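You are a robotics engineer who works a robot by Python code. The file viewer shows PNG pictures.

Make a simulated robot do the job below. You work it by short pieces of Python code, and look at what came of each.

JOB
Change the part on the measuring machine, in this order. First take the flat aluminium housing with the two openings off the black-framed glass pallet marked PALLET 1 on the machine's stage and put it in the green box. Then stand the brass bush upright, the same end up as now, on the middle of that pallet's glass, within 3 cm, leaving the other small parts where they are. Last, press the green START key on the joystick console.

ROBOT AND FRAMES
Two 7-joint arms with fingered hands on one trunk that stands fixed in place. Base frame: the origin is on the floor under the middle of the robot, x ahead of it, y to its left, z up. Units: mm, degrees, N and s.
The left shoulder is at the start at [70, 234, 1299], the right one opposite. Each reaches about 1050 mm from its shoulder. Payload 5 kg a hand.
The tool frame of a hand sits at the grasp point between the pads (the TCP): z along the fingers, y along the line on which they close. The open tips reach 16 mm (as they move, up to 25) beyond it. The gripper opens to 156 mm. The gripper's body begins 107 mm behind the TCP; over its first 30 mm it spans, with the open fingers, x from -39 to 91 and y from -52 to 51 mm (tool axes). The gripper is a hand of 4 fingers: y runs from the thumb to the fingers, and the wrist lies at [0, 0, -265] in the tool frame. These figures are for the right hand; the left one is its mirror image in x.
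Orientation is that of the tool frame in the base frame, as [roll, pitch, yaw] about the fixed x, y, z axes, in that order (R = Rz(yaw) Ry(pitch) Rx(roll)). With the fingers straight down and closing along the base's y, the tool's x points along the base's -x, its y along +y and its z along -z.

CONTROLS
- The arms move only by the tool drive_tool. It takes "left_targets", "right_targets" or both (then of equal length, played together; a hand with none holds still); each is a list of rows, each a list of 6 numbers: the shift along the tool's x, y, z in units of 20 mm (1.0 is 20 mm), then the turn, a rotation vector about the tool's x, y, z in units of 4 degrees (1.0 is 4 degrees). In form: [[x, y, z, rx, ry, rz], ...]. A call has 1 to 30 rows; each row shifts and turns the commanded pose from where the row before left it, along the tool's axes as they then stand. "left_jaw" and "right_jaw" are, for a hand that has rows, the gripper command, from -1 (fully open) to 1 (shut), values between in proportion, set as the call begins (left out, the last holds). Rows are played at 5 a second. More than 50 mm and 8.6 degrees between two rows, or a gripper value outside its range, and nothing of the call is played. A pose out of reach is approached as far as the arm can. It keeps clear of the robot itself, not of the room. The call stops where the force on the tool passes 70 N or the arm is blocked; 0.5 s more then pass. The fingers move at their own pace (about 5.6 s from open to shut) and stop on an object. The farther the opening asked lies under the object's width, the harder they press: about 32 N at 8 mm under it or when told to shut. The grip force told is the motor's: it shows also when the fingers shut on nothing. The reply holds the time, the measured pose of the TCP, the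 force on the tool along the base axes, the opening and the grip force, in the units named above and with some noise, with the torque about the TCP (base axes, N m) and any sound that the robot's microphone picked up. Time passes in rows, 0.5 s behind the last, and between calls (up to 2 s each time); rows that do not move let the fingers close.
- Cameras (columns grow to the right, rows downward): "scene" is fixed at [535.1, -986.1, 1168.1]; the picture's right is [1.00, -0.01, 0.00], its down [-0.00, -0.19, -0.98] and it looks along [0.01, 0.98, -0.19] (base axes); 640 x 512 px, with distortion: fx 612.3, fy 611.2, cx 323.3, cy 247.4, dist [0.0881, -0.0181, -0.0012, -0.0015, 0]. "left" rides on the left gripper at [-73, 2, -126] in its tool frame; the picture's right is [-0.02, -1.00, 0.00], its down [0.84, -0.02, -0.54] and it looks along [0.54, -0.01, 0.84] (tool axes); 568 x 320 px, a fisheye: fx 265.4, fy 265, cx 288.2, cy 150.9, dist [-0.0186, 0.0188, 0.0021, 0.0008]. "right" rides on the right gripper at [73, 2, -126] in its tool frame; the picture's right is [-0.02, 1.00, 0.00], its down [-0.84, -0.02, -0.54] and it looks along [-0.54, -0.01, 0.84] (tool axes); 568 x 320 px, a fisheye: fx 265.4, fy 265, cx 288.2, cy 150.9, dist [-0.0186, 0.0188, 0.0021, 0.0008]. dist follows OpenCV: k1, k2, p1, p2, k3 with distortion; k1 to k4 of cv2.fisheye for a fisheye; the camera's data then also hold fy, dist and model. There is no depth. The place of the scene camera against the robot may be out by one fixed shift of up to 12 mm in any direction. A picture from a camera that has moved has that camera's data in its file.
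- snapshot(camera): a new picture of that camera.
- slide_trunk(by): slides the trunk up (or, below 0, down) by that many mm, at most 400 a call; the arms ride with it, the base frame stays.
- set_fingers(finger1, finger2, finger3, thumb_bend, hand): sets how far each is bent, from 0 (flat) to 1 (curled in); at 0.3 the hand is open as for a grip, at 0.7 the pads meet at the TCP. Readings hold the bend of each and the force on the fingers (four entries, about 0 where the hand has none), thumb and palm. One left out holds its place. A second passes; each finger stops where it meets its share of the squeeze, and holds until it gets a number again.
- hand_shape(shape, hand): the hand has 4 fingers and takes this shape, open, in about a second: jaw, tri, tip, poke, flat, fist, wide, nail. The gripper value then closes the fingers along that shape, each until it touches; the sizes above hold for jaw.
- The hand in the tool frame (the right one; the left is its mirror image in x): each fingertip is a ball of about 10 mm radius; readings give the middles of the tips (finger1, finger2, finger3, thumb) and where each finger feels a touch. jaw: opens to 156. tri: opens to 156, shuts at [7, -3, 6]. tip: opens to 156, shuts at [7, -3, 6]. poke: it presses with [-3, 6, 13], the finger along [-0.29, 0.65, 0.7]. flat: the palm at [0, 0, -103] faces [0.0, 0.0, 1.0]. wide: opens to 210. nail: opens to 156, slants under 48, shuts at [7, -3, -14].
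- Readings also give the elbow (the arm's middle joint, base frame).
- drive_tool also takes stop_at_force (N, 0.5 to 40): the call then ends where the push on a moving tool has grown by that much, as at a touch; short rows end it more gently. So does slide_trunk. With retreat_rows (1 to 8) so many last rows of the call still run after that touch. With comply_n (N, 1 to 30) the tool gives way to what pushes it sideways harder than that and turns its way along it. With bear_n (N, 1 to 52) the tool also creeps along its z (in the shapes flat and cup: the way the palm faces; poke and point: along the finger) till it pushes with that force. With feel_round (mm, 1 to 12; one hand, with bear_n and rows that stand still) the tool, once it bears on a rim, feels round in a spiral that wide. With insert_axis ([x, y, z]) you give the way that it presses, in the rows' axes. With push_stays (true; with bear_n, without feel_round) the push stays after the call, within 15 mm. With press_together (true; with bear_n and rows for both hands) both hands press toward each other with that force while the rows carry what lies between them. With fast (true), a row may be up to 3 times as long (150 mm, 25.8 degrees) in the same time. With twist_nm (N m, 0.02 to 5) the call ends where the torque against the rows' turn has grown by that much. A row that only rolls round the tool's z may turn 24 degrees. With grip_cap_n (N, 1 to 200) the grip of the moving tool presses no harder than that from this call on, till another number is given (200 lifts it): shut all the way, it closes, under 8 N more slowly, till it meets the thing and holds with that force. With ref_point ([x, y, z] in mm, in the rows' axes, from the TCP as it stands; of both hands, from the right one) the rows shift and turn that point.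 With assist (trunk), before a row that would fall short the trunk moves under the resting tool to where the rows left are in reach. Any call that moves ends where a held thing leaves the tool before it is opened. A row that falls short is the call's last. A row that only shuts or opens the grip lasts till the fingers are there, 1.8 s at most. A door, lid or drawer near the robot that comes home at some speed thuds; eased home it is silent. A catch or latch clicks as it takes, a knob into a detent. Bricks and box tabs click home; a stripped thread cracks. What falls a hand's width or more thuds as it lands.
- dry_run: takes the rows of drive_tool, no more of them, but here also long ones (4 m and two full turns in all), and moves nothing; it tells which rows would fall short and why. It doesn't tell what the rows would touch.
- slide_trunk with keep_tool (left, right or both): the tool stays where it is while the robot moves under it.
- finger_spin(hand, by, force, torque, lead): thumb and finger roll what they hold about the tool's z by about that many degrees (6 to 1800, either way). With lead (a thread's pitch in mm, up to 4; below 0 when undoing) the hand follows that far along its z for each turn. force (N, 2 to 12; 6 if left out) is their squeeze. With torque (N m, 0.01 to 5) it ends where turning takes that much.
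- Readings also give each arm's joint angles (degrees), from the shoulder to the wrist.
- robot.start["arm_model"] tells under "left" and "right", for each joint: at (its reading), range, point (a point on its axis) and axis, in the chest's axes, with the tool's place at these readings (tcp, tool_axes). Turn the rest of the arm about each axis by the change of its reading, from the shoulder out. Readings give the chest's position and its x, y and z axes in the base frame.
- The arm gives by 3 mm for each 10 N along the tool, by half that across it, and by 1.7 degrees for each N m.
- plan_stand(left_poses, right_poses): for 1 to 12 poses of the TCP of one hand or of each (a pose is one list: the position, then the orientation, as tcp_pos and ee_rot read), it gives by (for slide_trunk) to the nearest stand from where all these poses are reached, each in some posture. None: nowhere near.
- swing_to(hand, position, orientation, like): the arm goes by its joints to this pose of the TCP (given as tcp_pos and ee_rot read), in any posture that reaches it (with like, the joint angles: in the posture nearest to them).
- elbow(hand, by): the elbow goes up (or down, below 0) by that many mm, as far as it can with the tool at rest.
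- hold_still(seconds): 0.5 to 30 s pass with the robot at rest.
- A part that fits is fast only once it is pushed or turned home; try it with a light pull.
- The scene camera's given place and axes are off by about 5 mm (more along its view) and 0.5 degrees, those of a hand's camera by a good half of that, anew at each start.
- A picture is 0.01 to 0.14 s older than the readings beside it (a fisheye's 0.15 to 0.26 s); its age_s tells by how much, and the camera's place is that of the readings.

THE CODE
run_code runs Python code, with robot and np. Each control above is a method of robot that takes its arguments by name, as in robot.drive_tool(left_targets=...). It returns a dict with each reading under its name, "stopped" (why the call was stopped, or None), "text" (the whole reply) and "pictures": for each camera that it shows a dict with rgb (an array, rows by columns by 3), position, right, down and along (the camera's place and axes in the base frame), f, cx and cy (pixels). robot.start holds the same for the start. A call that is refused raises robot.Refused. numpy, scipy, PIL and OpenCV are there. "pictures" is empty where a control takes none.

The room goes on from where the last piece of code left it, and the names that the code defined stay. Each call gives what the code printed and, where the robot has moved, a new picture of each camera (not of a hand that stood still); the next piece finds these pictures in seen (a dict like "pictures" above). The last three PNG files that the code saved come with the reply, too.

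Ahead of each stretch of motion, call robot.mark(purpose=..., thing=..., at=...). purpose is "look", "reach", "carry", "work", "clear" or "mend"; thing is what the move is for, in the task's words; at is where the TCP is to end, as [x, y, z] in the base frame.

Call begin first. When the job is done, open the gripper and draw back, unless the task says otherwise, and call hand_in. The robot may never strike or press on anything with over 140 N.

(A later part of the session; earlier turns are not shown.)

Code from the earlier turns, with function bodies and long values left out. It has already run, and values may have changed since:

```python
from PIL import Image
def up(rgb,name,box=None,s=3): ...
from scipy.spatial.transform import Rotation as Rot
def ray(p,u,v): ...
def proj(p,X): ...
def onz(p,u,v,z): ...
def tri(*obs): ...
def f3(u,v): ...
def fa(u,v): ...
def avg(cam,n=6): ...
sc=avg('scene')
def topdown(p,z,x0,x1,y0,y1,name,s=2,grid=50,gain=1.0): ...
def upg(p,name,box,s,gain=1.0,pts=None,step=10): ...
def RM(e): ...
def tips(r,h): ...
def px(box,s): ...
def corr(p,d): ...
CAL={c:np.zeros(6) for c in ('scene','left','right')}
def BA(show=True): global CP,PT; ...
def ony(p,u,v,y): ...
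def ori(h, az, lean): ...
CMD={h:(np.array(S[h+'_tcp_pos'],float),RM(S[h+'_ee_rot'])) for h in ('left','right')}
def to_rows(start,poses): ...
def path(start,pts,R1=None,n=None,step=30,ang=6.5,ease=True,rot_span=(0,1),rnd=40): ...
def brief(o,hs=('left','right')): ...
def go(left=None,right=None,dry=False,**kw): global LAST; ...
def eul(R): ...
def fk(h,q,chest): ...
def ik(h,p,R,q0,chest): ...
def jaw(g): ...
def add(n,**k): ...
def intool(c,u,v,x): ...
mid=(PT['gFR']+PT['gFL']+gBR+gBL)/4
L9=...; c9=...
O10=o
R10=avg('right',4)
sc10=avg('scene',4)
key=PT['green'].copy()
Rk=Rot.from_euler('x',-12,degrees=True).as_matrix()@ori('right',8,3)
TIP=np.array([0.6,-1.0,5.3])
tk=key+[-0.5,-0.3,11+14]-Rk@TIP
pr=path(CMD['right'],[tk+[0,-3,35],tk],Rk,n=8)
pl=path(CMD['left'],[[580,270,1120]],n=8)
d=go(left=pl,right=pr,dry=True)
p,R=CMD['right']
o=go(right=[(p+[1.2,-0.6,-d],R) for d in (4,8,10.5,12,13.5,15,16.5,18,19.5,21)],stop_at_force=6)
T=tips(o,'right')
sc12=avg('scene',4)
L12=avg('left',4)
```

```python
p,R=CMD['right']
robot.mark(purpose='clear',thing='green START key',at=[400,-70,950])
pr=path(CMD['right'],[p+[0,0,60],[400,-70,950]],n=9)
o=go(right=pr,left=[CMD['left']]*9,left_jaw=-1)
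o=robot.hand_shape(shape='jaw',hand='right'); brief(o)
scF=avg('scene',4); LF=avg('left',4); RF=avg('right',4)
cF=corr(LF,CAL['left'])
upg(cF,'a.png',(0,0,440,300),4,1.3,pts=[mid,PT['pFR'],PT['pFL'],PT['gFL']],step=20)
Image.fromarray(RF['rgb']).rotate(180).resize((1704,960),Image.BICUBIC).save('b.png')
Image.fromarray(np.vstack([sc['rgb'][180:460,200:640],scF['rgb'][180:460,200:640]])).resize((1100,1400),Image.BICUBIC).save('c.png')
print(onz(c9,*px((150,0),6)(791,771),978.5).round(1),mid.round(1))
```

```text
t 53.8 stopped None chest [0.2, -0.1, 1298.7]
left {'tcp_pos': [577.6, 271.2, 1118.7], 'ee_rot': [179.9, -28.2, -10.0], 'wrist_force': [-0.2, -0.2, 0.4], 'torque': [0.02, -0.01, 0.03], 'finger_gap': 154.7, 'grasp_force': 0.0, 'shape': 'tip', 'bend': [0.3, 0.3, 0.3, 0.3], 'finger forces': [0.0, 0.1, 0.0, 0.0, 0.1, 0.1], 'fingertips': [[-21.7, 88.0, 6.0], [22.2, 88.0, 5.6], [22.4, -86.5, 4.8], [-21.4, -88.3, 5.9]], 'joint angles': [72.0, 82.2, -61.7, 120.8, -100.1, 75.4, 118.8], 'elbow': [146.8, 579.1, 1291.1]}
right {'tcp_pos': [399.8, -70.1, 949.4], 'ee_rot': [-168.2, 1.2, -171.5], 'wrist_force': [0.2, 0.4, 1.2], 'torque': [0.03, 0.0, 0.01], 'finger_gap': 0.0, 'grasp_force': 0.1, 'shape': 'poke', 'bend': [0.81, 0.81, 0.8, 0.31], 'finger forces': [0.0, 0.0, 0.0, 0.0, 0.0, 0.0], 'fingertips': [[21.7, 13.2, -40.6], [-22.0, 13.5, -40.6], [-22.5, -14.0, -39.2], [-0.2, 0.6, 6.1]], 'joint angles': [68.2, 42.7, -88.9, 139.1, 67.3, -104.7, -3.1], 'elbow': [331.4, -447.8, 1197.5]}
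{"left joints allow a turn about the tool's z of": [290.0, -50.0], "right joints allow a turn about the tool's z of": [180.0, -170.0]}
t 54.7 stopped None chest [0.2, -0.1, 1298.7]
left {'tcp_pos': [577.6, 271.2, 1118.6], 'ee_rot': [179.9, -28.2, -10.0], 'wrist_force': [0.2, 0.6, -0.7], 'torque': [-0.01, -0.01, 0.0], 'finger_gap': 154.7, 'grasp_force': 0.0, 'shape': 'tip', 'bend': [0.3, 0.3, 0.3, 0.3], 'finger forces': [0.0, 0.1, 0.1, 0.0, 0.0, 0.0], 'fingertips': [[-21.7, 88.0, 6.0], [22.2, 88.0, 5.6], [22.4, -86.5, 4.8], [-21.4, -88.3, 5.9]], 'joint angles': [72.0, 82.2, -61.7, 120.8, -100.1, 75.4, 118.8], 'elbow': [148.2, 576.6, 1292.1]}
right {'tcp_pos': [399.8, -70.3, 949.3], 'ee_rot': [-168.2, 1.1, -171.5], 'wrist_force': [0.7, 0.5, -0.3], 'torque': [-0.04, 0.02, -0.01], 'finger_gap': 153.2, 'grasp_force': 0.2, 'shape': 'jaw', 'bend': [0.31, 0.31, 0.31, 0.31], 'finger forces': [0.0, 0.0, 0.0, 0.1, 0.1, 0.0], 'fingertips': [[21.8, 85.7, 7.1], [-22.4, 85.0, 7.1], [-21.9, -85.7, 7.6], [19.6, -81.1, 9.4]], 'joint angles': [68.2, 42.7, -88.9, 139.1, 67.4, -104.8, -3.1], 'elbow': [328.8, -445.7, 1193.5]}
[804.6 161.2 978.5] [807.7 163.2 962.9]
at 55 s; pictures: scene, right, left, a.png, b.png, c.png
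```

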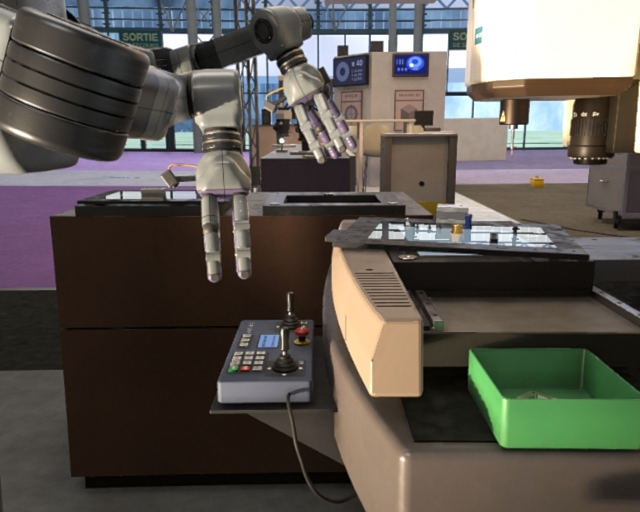

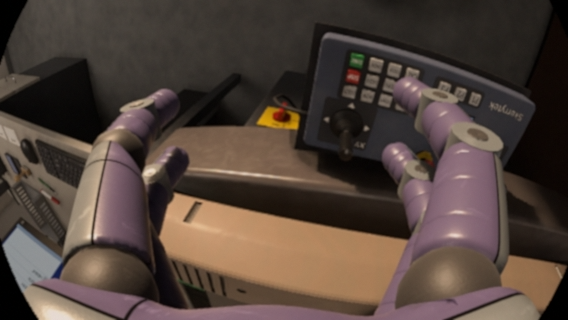

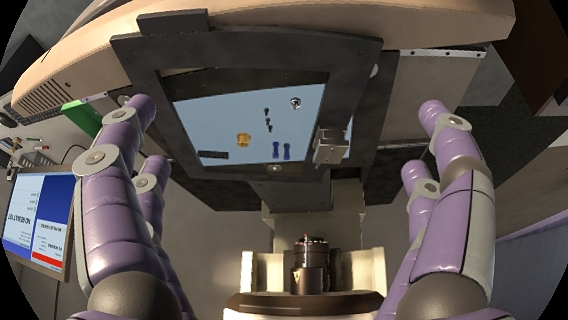

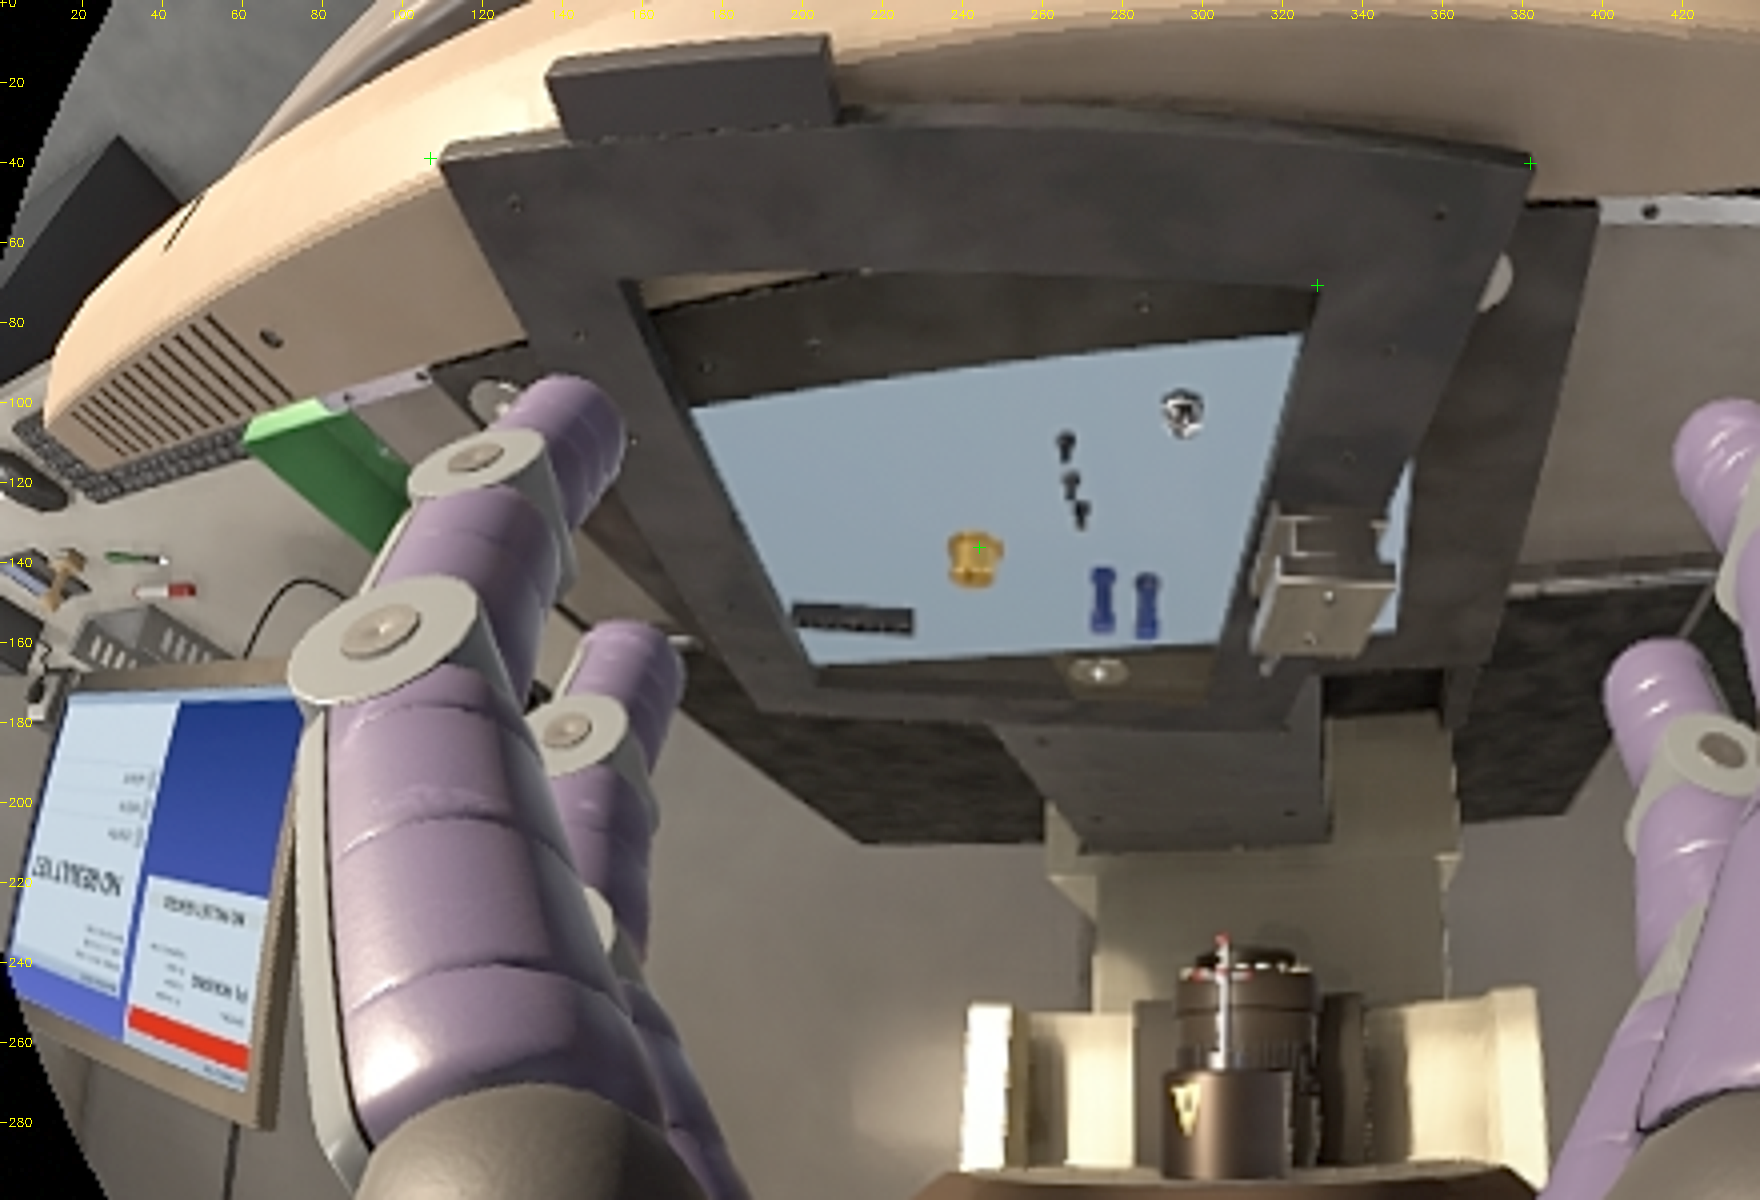

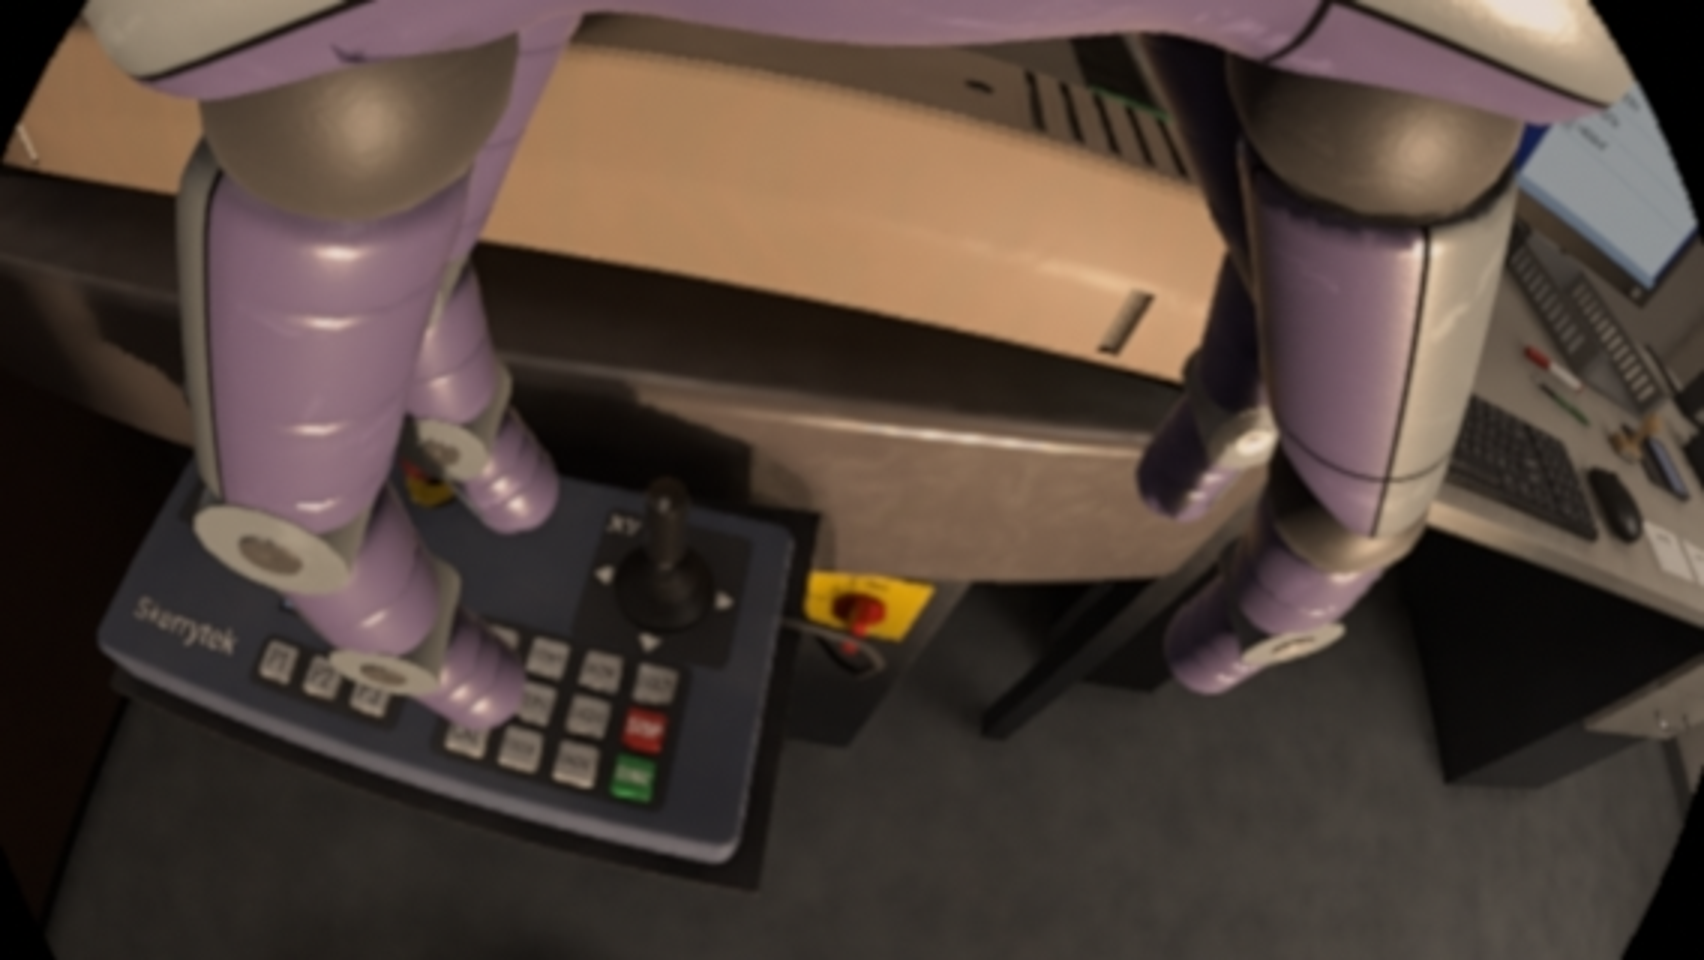

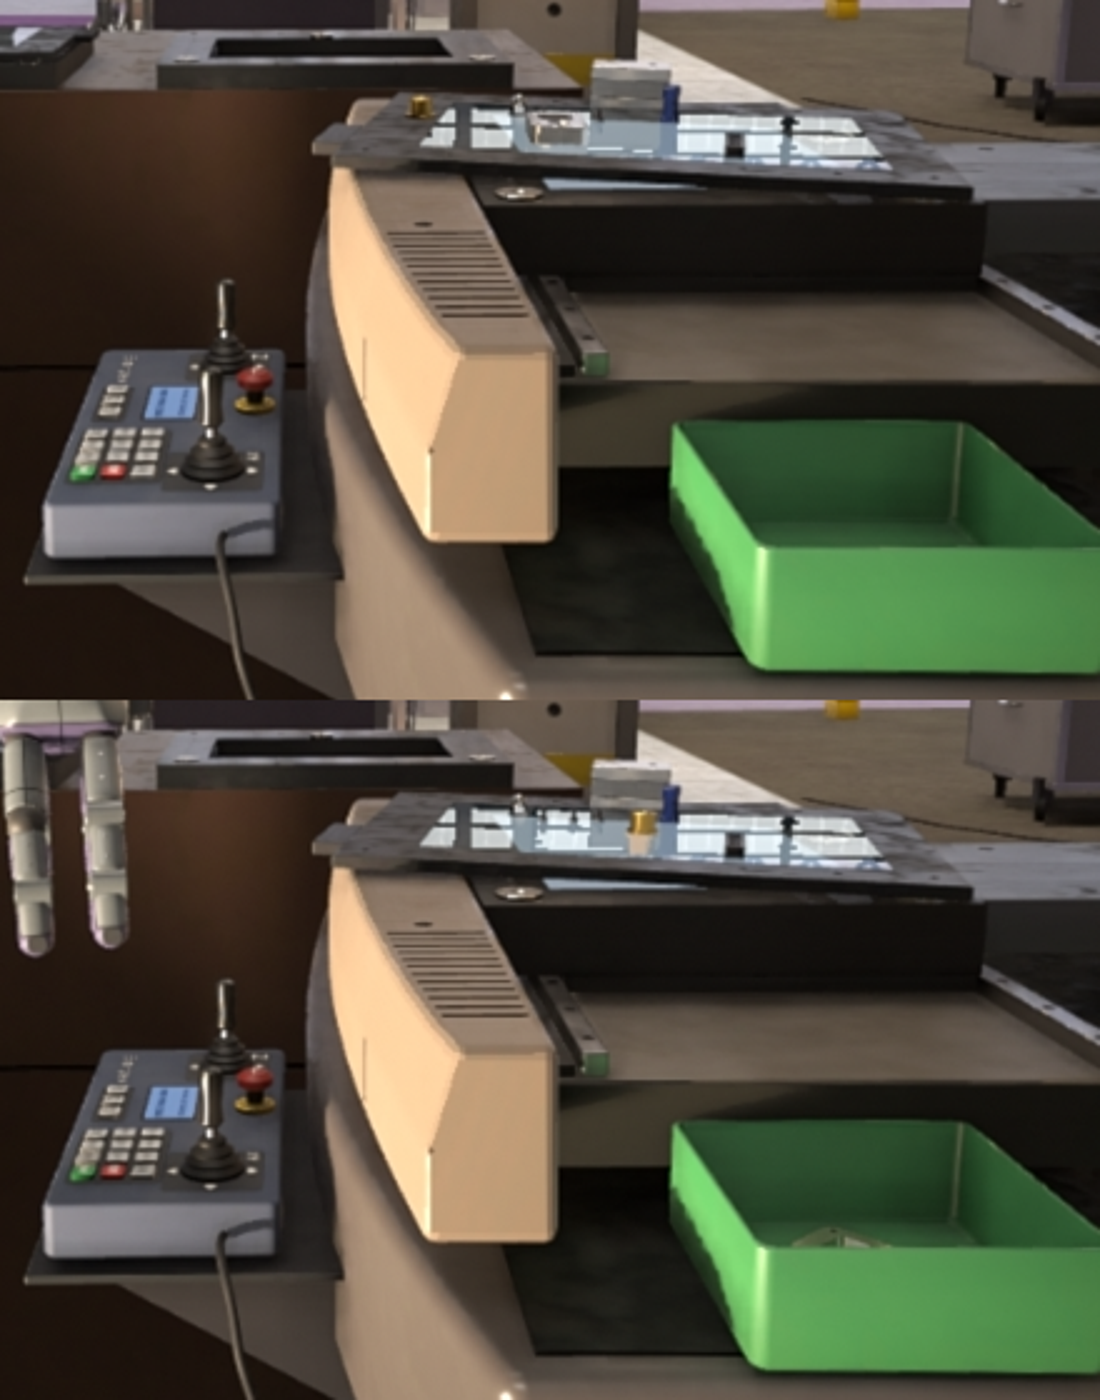

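Request:
hand_in()

```text
Handed in.
```

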